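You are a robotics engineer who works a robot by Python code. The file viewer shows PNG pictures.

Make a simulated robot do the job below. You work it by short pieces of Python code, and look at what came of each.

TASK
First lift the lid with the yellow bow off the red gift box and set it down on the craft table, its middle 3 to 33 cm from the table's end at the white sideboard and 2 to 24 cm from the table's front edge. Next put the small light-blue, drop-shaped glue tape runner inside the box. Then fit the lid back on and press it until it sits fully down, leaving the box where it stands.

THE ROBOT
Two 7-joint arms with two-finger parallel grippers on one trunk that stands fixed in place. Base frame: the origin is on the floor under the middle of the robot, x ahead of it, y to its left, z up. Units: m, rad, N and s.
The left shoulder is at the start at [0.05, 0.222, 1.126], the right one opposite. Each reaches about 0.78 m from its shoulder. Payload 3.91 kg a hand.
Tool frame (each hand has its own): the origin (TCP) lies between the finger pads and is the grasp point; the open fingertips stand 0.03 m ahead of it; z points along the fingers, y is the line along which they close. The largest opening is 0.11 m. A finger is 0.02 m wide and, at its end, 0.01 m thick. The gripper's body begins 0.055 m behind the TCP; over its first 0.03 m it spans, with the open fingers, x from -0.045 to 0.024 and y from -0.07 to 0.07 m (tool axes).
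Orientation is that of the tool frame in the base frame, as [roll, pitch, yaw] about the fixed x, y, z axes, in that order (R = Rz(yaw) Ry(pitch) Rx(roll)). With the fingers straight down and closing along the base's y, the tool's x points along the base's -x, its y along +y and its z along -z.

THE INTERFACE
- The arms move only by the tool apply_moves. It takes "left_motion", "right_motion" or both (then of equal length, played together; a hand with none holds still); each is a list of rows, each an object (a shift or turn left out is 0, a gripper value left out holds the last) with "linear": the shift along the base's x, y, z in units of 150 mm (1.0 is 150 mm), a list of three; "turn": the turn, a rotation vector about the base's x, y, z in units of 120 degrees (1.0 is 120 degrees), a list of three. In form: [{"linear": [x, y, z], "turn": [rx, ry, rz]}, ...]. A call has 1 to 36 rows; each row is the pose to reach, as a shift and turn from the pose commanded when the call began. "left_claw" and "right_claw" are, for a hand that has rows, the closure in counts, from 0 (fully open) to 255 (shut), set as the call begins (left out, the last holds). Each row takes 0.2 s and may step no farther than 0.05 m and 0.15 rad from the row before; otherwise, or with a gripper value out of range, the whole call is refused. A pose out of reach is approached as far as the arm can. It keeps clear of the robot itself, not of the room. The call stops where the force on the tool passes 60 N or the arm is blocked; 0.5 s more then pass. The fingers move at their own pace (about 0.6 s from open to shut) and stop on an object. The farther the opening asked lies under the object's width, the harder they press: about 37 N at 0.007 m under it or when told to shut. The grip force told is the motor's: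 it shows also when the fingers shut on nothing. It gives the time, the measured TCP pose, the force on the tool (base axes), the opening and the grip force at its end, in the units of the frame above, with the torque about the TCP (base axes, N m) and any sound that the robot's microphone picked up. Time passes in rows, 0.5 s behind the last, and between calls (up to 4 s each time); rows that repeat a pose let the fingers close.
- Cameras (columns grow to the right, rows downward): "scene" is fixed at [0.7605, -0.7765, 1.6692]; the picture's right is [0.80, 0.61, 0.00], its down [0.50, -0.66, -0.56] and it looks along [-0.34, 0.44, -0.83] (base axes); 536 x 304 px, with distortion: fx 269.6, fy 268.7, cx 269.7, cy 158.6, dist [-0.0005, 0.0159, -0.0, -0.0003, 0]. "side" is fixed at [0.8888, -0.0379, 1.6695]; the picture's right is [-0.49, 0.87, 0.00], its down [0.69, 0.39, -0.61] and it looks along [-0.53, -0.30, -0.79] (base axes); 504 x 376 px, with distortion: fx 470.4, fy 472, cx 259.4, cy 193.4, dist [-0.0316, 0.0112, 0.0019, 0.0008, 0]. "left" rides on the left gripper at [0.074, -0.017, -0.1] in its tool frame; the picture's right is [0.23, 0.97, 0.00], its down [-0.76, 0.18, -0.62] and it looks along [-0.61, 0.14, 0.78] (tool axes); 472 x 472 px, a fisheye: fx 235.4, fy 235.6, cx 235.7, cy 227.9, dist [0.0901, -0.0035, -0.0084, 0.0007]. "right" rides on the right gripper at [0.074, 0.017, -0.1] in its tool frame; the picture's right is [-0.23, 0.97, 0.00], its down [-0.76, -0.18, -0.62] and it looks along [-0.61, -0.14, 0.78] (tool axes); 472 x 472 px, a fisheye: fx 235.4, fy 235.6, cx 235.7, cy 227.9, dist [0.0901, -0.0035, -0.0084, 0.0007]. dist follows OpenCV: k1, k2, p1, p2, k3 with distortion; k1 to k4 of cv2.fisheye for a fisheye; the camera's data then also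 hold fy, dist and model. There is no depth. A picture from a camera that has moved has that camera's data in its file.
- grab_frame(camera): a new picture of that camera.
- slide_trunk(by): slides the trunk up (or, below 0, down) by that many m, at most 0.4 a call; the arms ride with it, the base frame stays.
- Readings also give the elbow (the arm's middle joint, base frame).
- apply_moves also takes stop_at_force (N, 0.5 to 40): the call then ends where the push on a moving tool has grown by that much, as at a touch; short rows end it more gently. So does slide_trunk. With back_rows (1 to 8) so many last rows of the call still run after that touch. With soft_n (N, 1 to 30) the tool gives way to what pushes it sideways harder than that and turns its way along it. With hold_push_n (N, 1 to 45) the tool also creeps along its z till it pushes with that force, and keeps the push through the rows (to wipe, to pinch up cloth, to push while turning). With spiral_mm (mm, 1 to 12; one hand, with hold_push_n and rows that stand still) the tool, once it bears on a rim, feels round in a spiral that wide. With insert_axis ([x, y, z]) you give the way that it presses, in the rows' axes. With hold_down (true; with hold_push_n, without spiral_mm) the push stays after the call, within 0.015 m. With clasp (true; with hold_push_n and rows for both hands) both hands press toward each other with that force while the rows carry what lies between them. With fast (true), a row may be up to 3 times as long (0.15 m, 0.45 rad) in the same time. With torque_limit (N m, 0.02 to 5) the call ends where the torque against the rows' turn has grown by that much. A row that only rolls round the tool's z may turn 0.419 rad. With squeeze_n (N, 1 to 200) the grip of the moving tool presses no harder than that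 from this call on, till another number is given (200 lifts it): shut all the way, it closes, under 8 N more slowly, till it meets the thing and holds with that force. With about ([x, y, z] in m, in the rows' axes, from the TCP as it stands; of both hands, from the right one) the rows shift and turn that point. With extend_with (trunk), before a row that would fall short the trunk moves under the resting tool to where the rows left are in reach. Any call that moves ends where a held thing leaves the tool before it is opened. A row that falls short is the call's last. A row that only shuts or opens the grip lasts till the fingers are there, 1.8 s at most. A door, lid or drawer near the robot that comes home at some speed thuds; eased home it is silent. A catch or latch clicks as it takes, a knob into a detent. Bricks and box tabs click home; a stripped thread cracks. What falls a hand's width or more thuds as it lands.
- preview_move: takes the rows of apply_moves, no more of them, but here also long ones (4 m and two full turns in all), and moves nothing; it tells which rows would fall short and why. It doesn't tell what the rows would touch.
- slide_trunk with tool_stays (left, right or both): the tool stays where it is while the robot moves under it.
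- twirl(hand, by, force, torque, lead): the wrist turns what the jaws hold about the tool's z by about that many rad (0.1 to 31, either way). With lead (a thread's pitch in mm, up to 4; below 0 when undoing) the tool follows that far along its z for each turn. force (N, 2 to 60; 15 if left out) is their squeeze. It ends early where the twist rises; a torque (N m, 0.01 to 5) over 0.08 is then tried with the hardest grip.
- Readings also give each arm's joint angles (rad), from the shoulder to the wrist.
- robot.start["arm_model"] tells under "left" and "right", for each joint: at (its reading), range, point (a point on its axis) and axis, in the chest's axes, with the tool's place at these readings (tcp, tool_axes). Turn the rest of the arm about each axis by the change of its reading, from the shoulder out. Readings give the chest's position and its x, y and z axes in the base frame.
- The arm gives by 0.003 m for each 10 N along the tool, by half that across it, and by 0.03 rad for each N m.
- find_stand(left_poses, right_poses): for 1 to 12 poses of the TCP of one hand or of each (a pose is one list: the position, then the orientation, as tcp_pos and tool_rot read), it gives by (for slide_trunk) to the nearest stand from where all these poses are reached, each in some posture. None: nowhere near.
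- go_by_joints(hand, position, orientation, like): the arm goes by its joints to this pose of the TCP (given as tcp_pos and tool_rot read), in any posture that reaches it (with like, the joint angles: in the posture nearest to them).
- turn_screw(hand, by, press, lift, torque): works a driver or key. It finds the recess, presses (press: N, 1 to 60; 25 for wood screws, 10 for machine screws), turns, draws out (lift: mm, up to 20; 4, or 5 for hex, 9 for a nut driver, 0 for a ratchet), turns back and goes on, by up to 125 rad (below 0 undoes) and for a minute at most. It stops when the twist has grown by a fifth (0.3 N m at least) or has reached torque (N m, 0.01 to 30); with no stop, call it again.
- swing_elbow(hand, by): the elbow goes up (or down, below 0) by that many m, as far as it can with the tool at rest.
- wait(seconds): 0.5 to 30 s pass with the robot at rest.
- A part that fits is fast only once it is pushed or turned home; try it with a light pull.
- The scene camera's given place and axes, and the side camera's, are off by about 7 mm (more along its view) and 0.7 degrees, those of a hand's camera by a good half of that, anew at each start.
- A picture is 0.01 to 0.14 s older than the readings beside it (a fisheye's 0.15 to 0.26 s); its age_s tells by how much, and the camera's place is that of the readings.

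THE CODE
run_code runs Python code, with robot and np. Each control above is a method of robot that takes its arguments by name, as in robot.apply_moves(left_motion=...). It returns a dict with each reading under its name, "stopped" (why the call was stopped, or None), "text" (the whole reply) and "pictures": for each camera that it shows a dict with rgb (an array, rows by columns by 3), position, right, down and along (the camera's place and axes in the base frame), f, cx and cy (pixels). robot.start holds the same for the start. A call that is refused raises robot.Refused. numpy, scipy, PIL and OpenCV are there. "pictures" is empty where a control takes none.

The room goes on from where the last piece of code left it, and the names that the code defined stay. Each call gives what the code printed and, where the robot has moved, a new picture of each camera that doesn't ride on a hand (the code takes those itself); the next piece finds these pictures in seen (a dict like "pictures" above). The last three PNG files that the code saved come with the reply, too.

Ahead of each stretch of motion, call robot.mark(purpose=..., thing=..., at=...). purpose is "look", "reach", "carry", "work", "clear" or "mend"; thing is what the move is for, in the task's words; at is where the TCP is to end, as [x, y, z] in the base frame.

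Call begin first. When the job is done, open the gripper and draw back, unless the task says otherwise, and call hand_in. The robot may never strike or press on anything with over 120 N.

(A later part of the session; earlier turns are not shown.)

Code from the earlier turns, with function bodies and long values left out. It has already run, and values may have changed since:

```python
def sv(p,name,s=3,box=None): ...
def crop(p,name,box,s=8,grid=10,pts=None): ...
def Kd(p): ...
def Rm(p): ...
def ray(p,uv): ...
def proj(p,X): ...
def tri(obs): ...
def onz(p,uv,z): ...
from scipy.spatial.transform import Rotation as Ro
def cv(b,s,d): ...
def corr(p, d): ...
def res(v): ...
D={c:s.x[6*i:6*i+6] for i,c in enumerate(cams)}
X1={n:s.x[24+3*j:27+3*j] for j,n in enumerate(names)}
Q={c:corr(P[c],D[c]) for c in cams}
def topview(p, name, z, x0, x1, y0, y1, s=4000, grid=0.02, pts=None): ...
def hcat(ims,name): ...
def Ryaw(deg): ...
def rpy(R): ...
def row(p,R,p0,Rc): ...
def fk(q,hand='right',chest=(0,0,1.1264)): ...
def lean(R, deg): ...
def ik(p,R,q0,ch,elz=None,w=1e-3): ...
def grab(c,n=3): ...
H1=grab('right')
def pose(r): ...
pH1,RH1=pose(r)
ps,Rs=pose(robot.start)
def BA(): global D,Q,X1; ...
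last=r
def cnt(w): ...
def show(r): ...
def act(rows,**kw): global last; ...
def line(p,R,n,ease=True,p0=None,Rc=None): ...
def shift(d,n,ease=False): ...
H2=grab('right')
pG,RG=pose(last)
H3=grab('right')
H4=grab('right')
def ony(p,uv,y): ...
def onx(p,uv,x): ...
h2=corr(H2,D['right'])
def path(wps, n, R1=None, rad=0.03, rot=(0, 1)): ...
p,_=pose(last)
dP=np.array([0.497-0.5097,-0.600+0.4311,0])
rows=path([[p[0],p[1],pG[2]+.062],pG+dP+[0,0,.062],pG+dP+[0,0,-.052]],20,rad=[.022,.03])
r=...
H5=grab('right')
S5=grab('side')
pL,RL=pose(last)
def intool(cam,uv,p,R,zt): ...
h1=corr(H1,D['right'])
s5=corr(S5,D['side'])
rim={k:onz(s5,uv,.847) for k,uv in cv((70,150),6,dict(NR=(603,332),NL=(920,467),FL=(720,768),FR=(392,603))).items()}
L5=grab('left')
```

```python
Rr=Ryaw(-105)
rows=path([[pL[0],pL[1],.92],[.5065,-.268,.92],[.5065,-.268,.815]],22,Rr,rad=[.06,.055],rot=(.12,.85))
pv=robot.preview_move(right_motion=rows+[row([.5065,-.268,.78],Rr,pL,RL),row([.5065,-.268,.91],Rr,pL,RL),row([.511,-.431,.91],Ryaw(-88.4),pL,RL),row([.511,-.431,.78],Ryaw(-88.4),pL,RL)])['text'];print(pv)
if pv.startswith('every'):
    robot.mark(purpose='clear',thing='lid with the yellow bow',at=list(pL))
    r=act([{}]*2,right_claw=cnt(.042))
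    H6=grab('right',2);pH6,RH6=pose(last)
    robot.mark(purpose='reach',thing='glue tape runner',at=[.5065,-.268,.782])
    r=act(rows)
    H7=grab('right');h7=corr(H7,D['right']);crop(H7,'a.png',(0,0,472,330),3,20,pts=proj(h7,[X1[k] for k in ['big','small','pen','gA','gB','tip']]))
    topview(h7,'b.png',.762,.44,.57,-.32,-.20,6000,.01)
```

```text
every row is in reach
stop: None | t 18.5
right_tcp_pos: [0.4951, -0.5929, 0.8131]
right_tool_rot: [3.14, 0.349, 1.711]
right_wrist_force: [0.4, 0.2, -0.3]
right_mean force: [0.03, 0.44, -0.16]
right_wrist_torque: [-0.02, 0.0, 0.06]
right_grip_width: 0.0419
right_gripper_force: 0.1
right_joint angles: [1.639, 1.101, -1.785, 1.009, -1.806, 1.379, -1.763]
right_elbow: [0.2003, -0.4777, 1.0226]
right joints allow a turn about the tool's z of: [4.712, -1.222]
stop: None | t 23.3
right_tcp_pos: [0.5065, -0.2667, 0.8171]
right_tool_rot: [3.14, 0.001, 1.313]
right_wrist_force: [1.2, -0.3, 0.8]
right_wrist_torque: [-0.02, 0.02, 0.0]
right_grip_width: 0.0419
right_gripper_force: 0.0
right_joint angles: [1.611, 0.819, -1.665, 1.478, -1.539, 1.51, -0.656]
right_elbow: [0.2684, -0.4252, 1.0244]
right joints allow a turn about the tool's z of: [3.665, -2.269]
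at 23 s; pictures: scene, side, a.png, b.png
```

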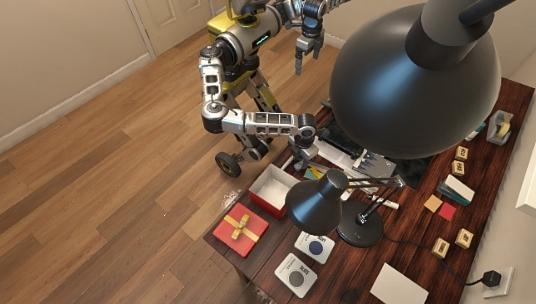

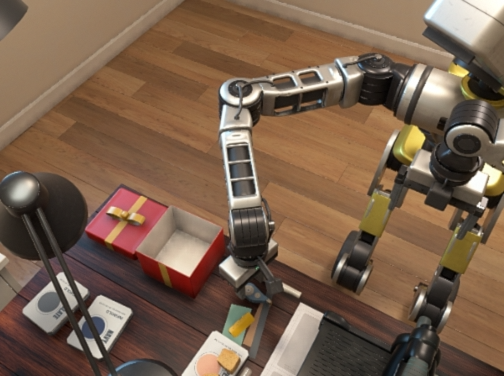

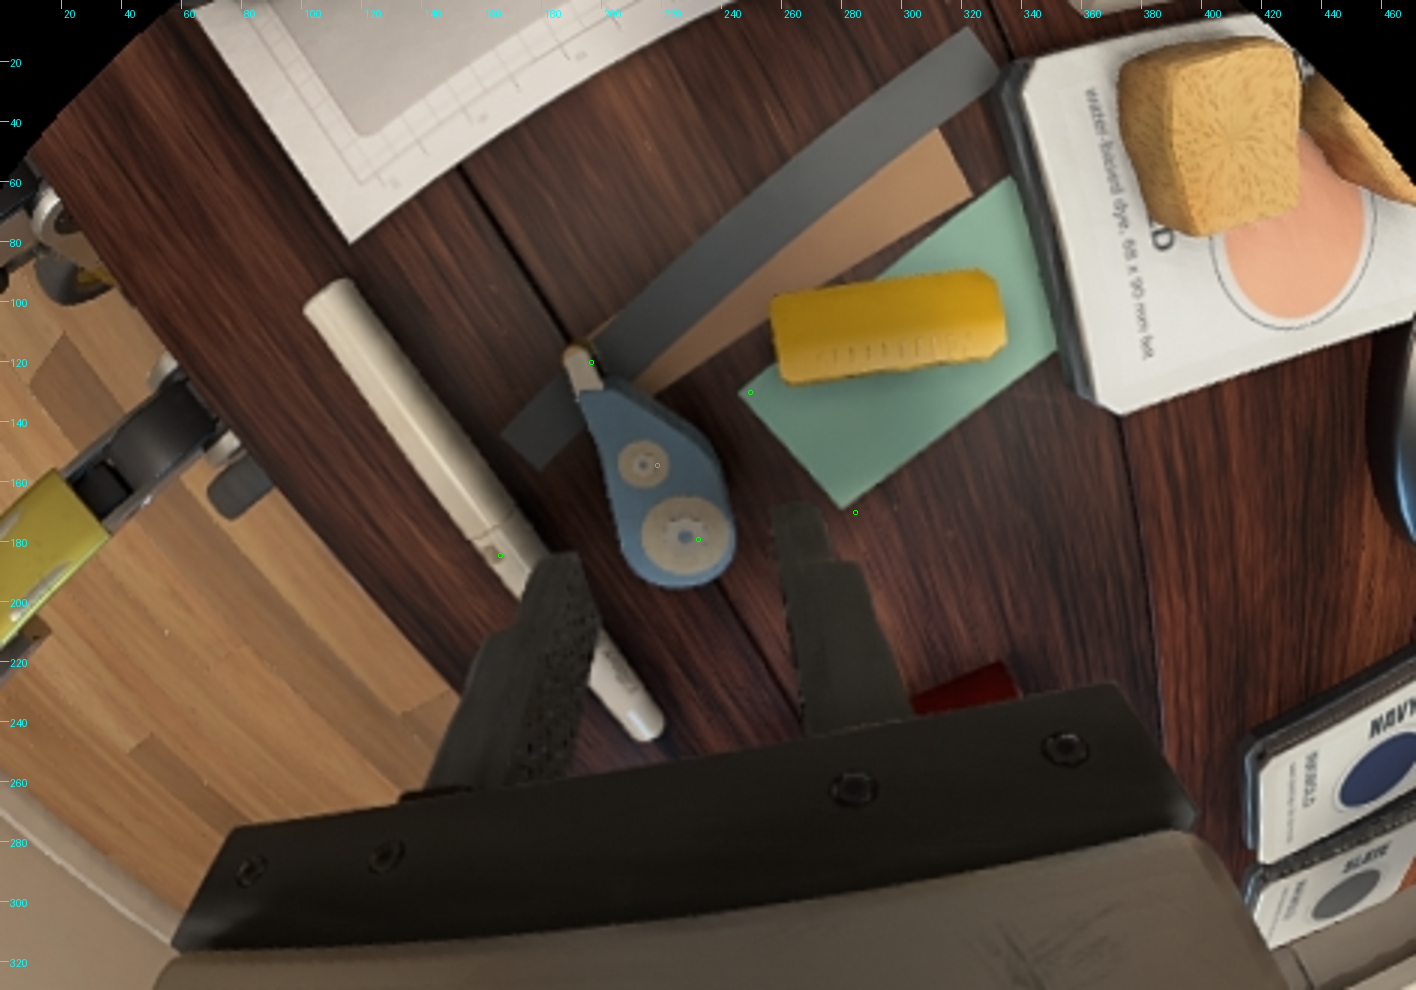

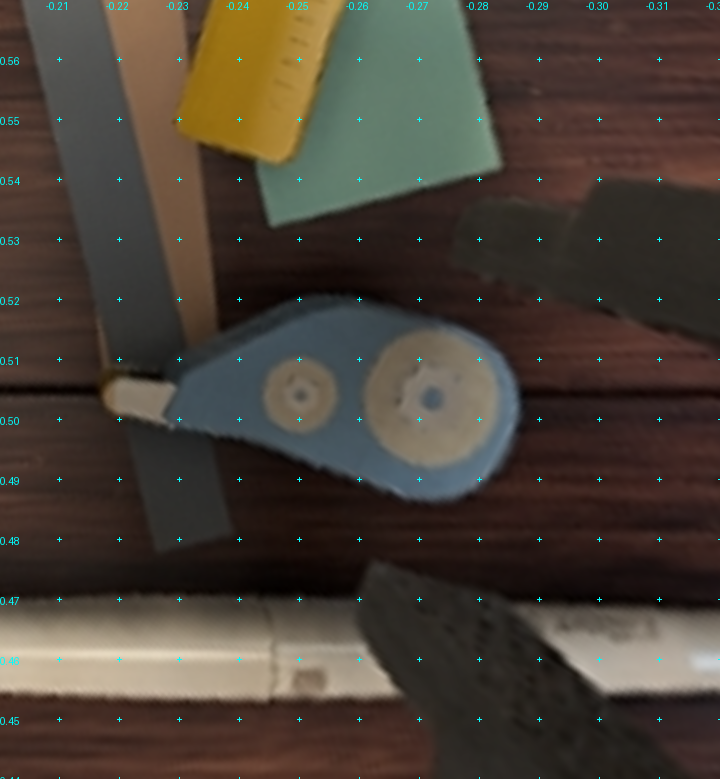

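```python
pH7,RH7=pose(last)
GR=np.array([.5038,-.2665,.7825])
robot.mark(purpose='reach',thing='glue tape runner',at=list(GR))
r=act(line(GR,Rr,7),stop_at_force=4)
H8=grab('right');pH8,RH8=pose(last);crop(H8,'a.png',(80,60,380,280),4,20)
if not r['stopped']:
    r=act([{}]*3,right_claw=255,squeeze_n=15)
    H9=grab('right');crop(H9,'b.png',(80,60,380,280),4,20)
```

```text
stop: None | t 25.2
right_tcp_pos: [0.5034, -0.2659, 0.7795]
right_tool_rot: [3.139, 0.002, 1.305]
right_wrist_force: [-0.8, -0.8, 0.0]
right_wrist_torque: [0.03, -0.02, 0.03]
right_grip_width: 0.0419
right_gripper_force: 0.0
right_joint angles: [1.546, 0.824, -1.684, 1.492, -1.58, 1.438, -0.634]
right_elbow: [0.2676, -0.4275, 1.0068]
right joints allow a turn about the tool's z of: [3.491, -2.269]
stop: None | t 26.6
right_tcp_pos: [0.5033, -0.2658, 0.7795]
right_tool_rot: [3.139, 0.002, 1.305]
right_wrist_force: [0.4, -0.6, 1.2]
right_mean force: [0.23, 0.07, 0.07]
right_wrist_torque: [-0.02, 0.01, -0.02]
right_grip_width: 0.0295
right_gripper_force: 12.5
right_joint angles: [1.545, 0.824, -1.684, 1.492, -1.58, 1.438, -0.634]
right_elbow: [0.2676, -0.4275, 1.0068]
right joints allow a turn about the tool's z of: [3.491, -2.269]
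at 27 s; pictures: scene, side, a.png, b.png
```

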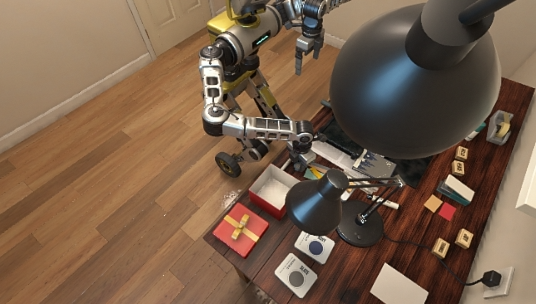

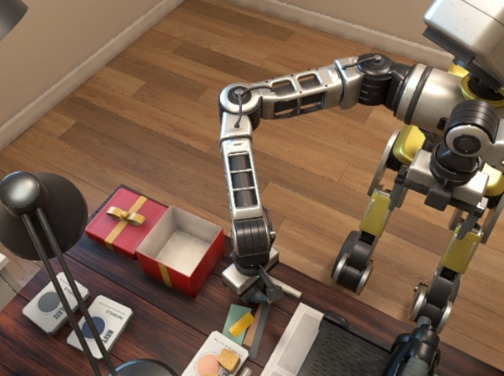

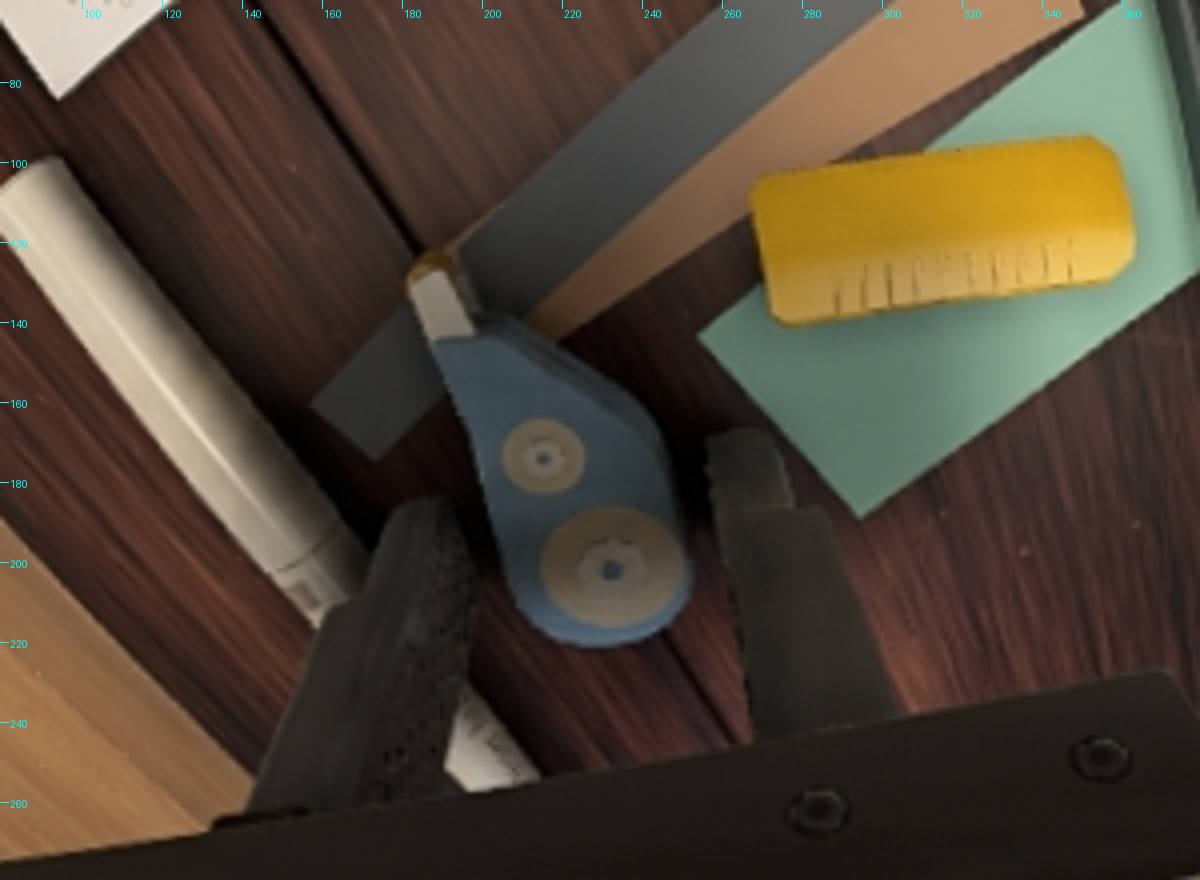

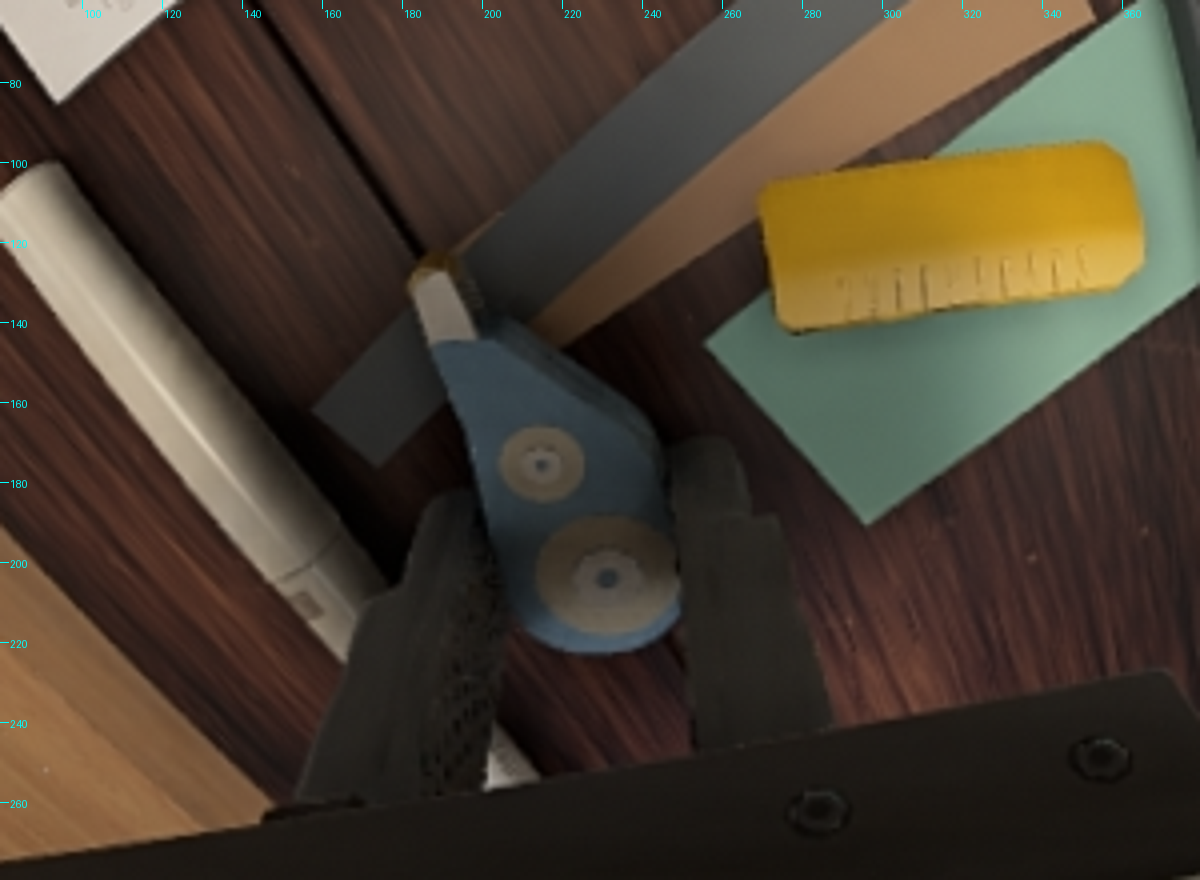

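```python
Rbx=Ryaw(-88.4)
robot.mark(purpose='carry',thing='glue tape runner',at=[.5105,-.431,.7815])
p,_=pose(last)
rows=path([[p[0],p[1],.908],[.5105,-.431,.908],[.5105,-.431,.812]],22,Rbx,rad=[.06,.025],rot=(.12,.65))
r=act(rows)
H10=grab('right');crop(H10,'a.png',(0,0,472,472),3,20)
S10=grab('side');crop(S10,'b.png',(70,150,310,350),6,10)
```

```text
stop: None | t 31.4
right_tcp_pos: [0.5109, -0.4329, 0.8141]
right_tool_rot: [-3.14, -0.004, 1.594]
right_wrist_force: [0.5, 0.2, -1.2]
right_wrist_torque: [0.03, 0.01, 0.01]
right_grip_width: 0.0295
right_gripper_force: 13.1
right_joint angles: [1.585, 1.014, -1.639, 1.192, -1.541, 1.524, -1.415]
right_elbow: [0.2249, -0.4666, 1.0174]
right joints allow a turn about the tool's z of: [4.363, -1.571]
at 31 s; pictures: scene, side, a.png, b.png
```

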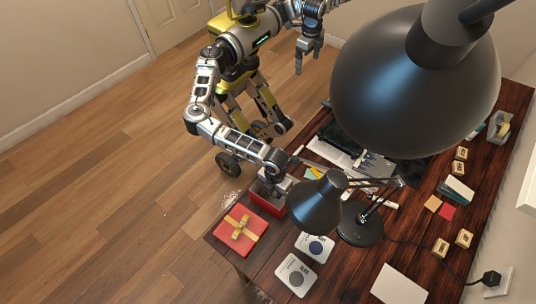

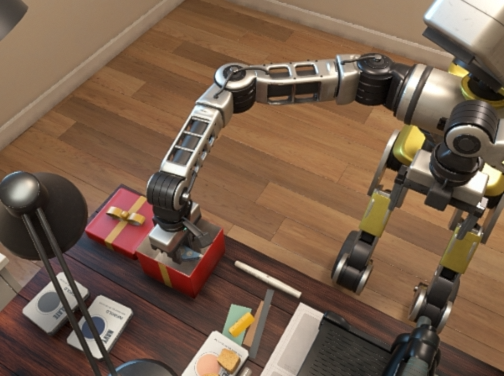

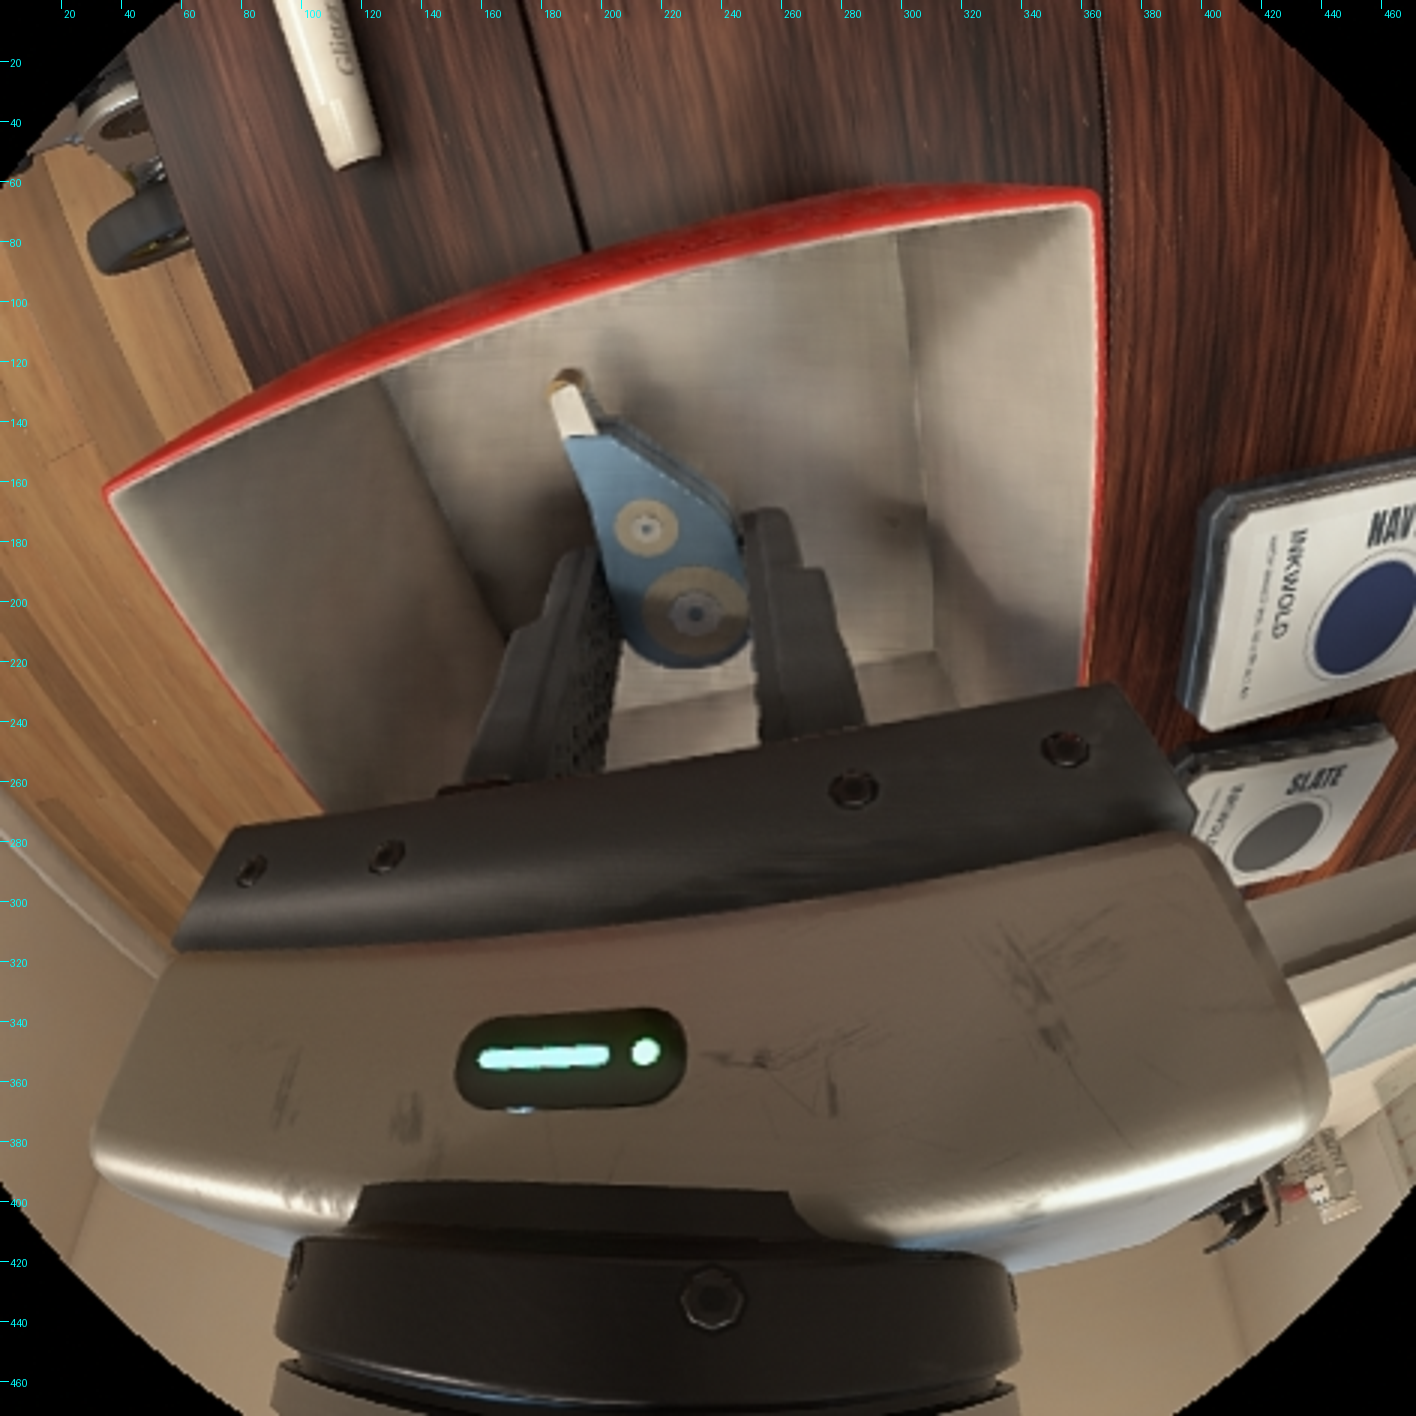

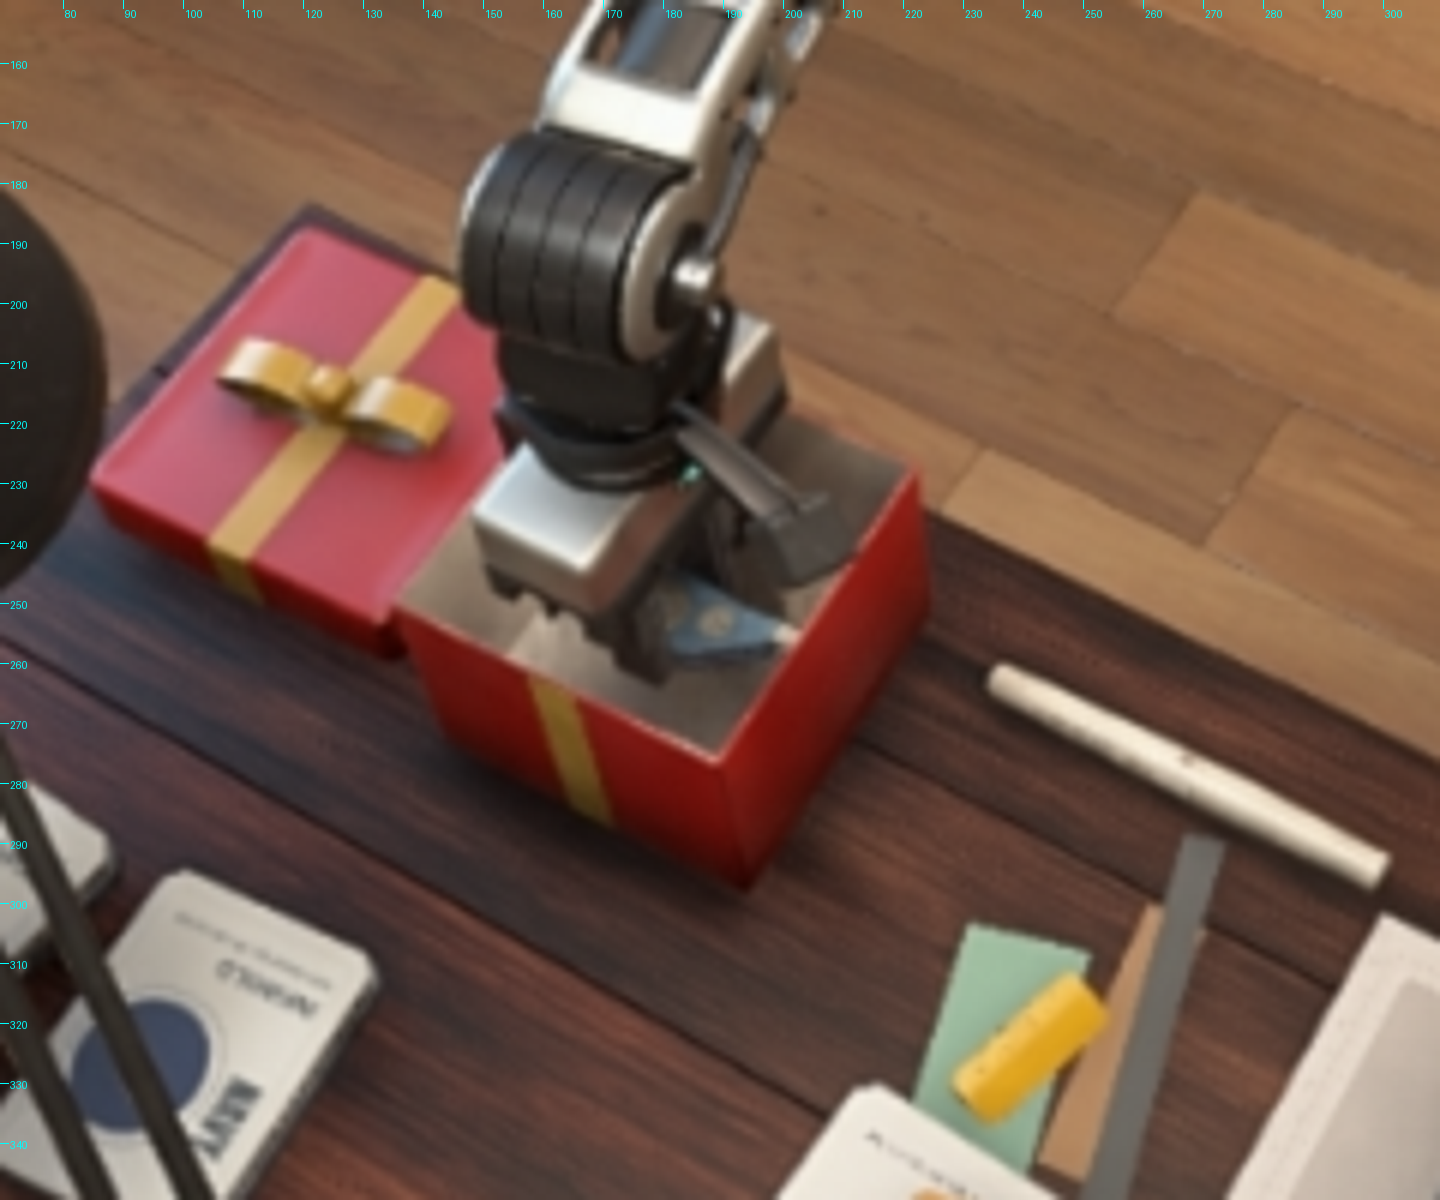

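```python
def now():
    global last
    r=robot.grab_frame(camera='right')
    if 'right_tcp_pos' in r: last=r
    return r
r=now();print(r['text'])
H11=grab('right');h11=corr(H11,D['right']);print(H11['position'],H10['position'])
topview(h11,'a.png',.846,.42,.60,-.52,-.34,6000,.01)
crop(H11,'b.png',(0,0,472,330),3,20)
```

```text
taken
[ 0.5251 -0.3557  0.9136] [ 0.5251 -0.3557  0.9136]
at 31 s; pictures: a.png, b.png
```

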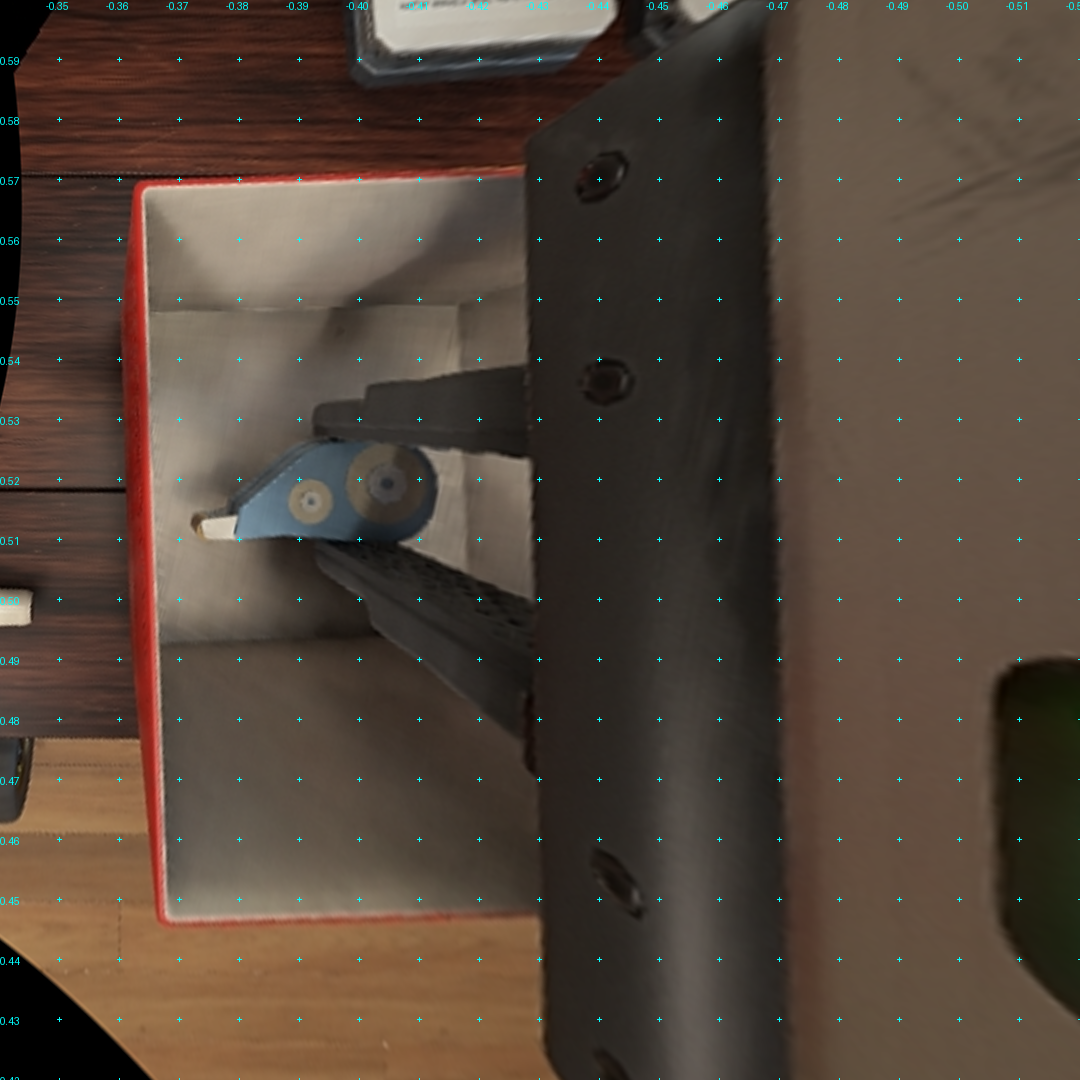

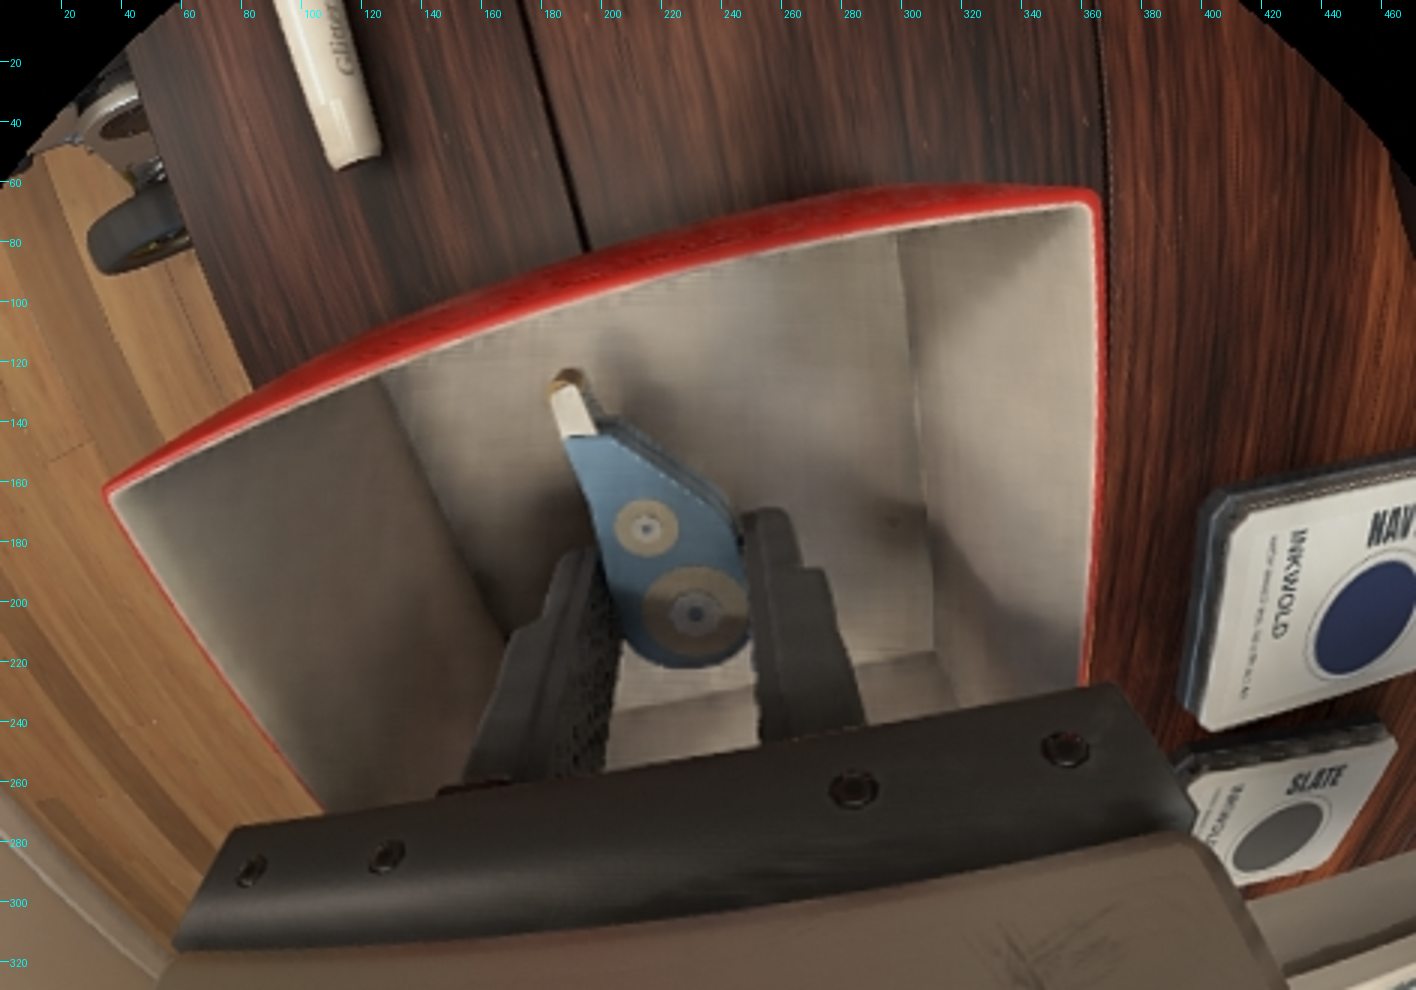

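```python
rows=[{'linear':list(np.array([-.0017*min(1,-z/.012),0,z])/.15)} for z in [-.004,-.009,-.014,-.019,-.023,-.026,-.028,-.030,-.0315,-.033]]
r=act(rows,stop_at_force=3)
H12=grab('right');crop(H12,'a.png',(0,0,472,400),3,20)
S12=grab('side');crop(S12,'b.png',(70,150,310,350),6,10)
```

```text
stop: stopped in row 10 (right hand): the force on the tool changed by as much as was asked; the commanded pose now lies on the row's line, as far along as the tool got | t 34.0
right_tcp_pos: [0.5093, -0.4338, 0.785]
right_tool_rot: [-3.14, -0.004, 1.594]
right_wrist_force: [-0.7, 0.6, 0.0]
right_wrist_torque: [-0.04, 0.03, 0.01]
right_grip_width: 0.0295
right_gripper_force: 12.8
right_joint angles: [1.525, 1.014, -1.644, 1.19, -1.548, 1.459, -1.417]
right_elbow: [0.2222, -0.463, 1.0079]
right joints allow a turn about the tool's z of: [4.363, -1.571]
stopped in row 10 (right hand): the force on the tool changed by as much as was asked; the commanded pose now lies on the row's line, as far along as the tool got
at 34 s; pictures: scene, side, a.png, b.png
```

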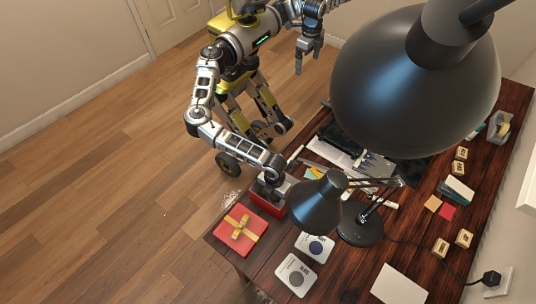

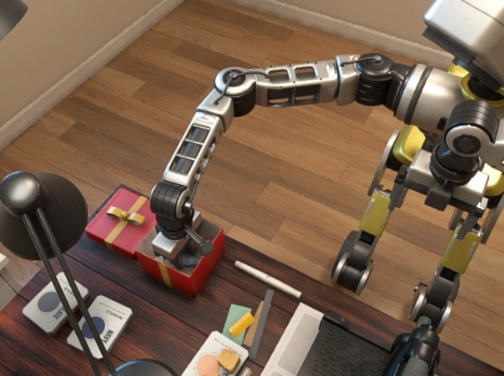

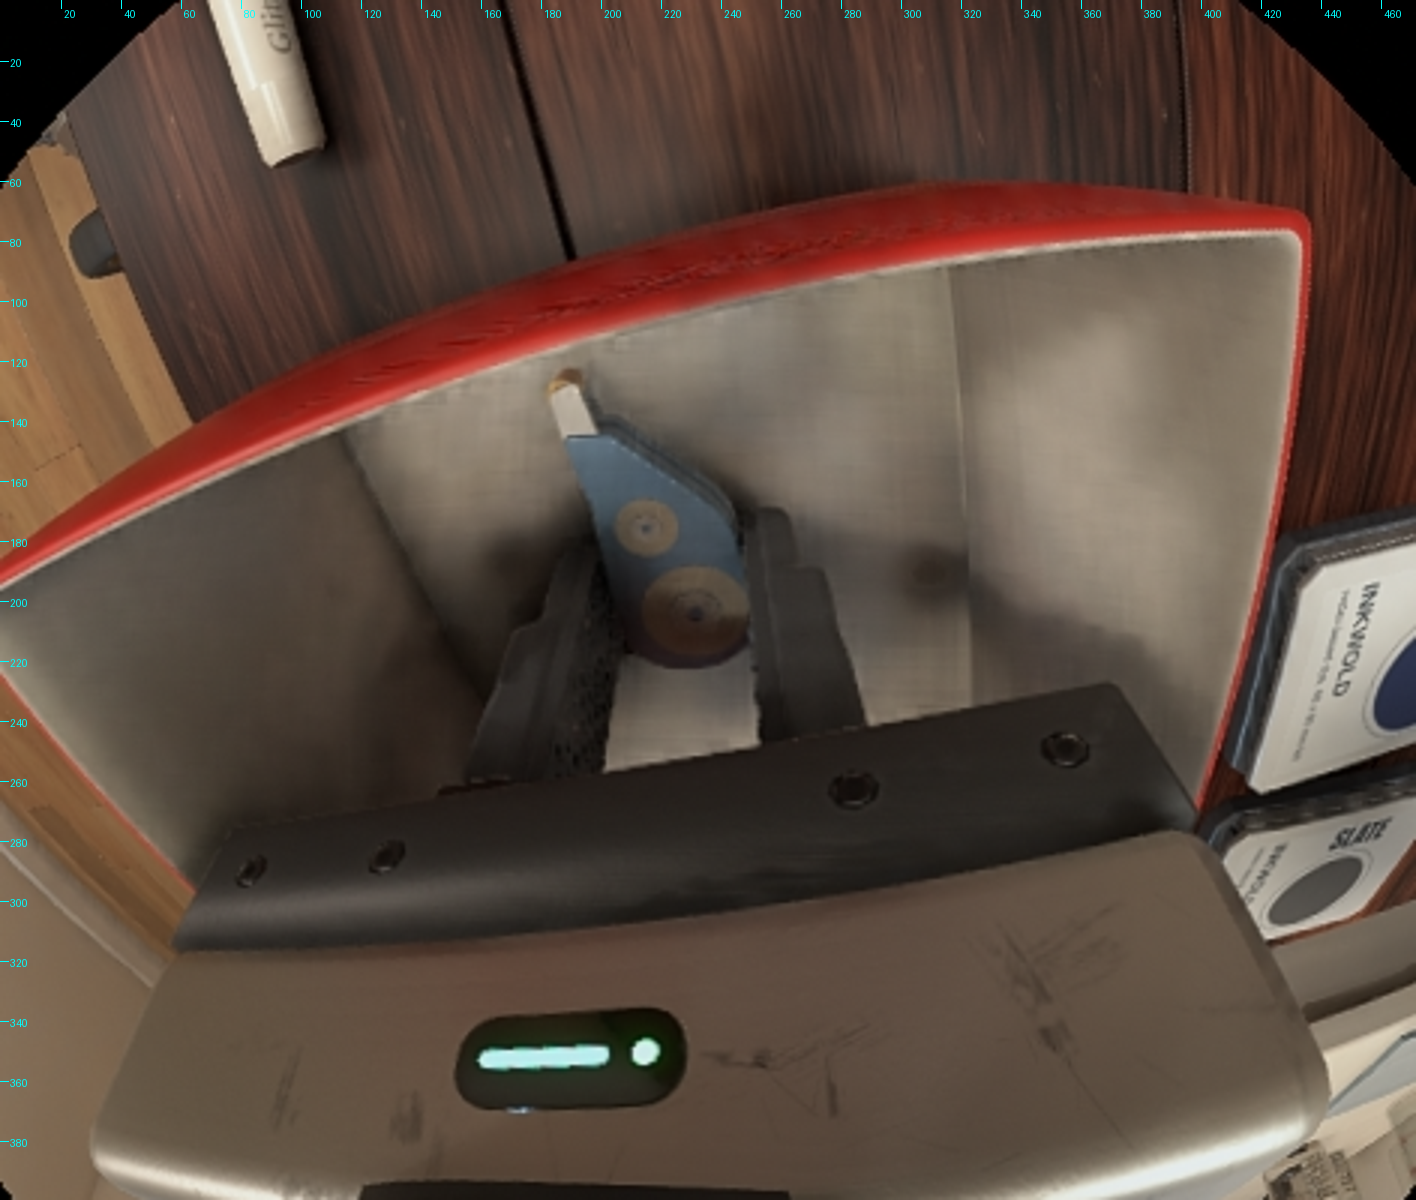

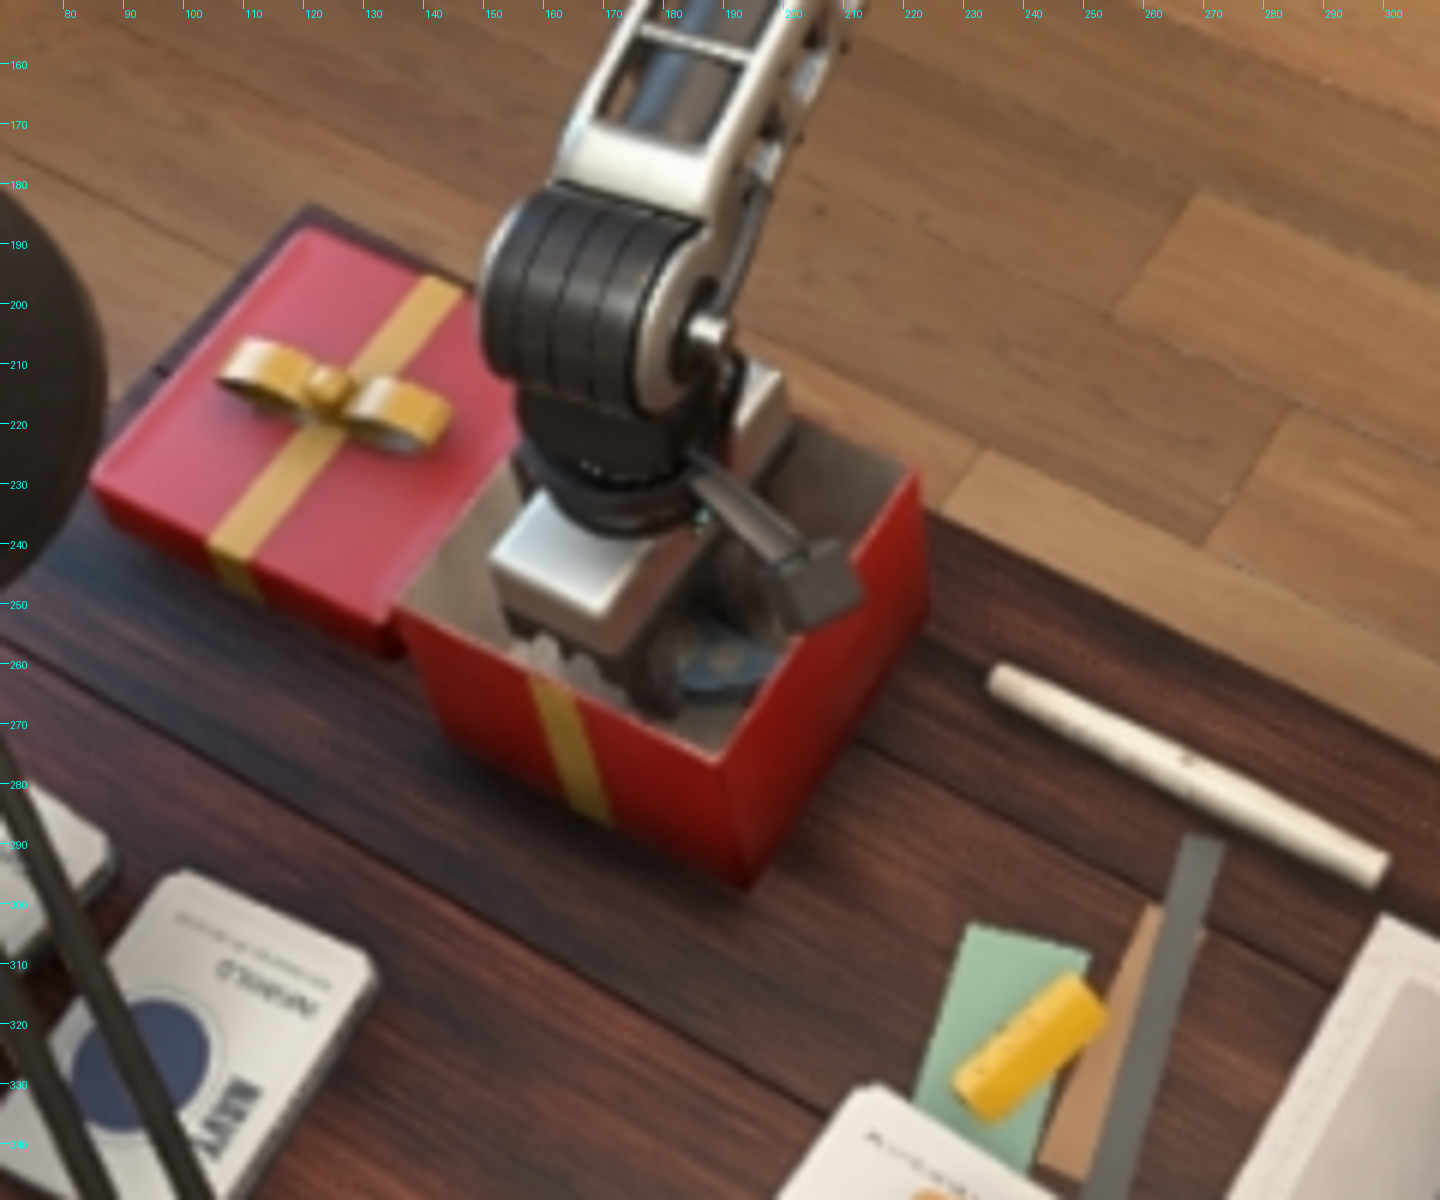

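```python
p,_=pose(last)
robot.mark(purpose='clear',thing='glue tape runner',at=list(p))
r=act([{}]*2,right_claw=cnt(.042))
H13=grab('right');pH13,RH13=pose(last)
p,_=pose(last)
tgt=(pL+pH6)/2
robot.mark(purpose='reach',thing='lid with the yellow bow',at=list(tgt))
rows=path([[p[0],p[1],.915],[tgt[0],tgt[1],.915],tgt+[0,0,.016]],20,RL,rad=[.03,.05],rot=(.27,.8))
r=act(rows)
H14=grab('right');crop(H14,'a.png',(0,0,472,330),3,20)
S14=grab('side');crop(S14,'b.png',(70,150,310,350),6,10)
```

```text
stop: None | t 34.7
right_tcp_pos: [0.5093, -0.4338, 0.7849]
right_tool_rot: [-3.14, -0.004, 1.594]
right_wrist_force: [-0.5, -0.2, -0.2]
right_mean force: [0.12, -0.16, -0.01]
right_wrist_torque: [0.01, 0.0, -0.02]
right_grip_width: 0.0417
right_gripper_force: 0.0
right_joint angles: [1.525, 1.014, -1.644, 1.19, -1.548, 1.459, -1.417]
right_elbow: [0.2222, -0.463, 1.0079]
right joints allow a turn about the tool's z of: [4.363, -1.571]
stop: None | t 39.0
right_tcp_pos: [0.4953, -0.5921, 0.8276]
right_tool_rot: [-3.138, 0.347, 1.713]
right_wrist_force: [0.0, 0.0, 0.3]
right_wrist_torque: [0.01, 0.0, 0.0]
right_grip_width: 0.0417
right_gripper_force: 0.0
right_joint angles: [1.651, 1.098, -1.744, 1.0, -1.826, 1.428, -1.78]
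right_elbow: [0.2007, -0.48, 1.0245]
right joints allow a turn about the tool's z of: [4.712, -1.222]
at 39 s; pictures: scene, side, a.png, b.png
```

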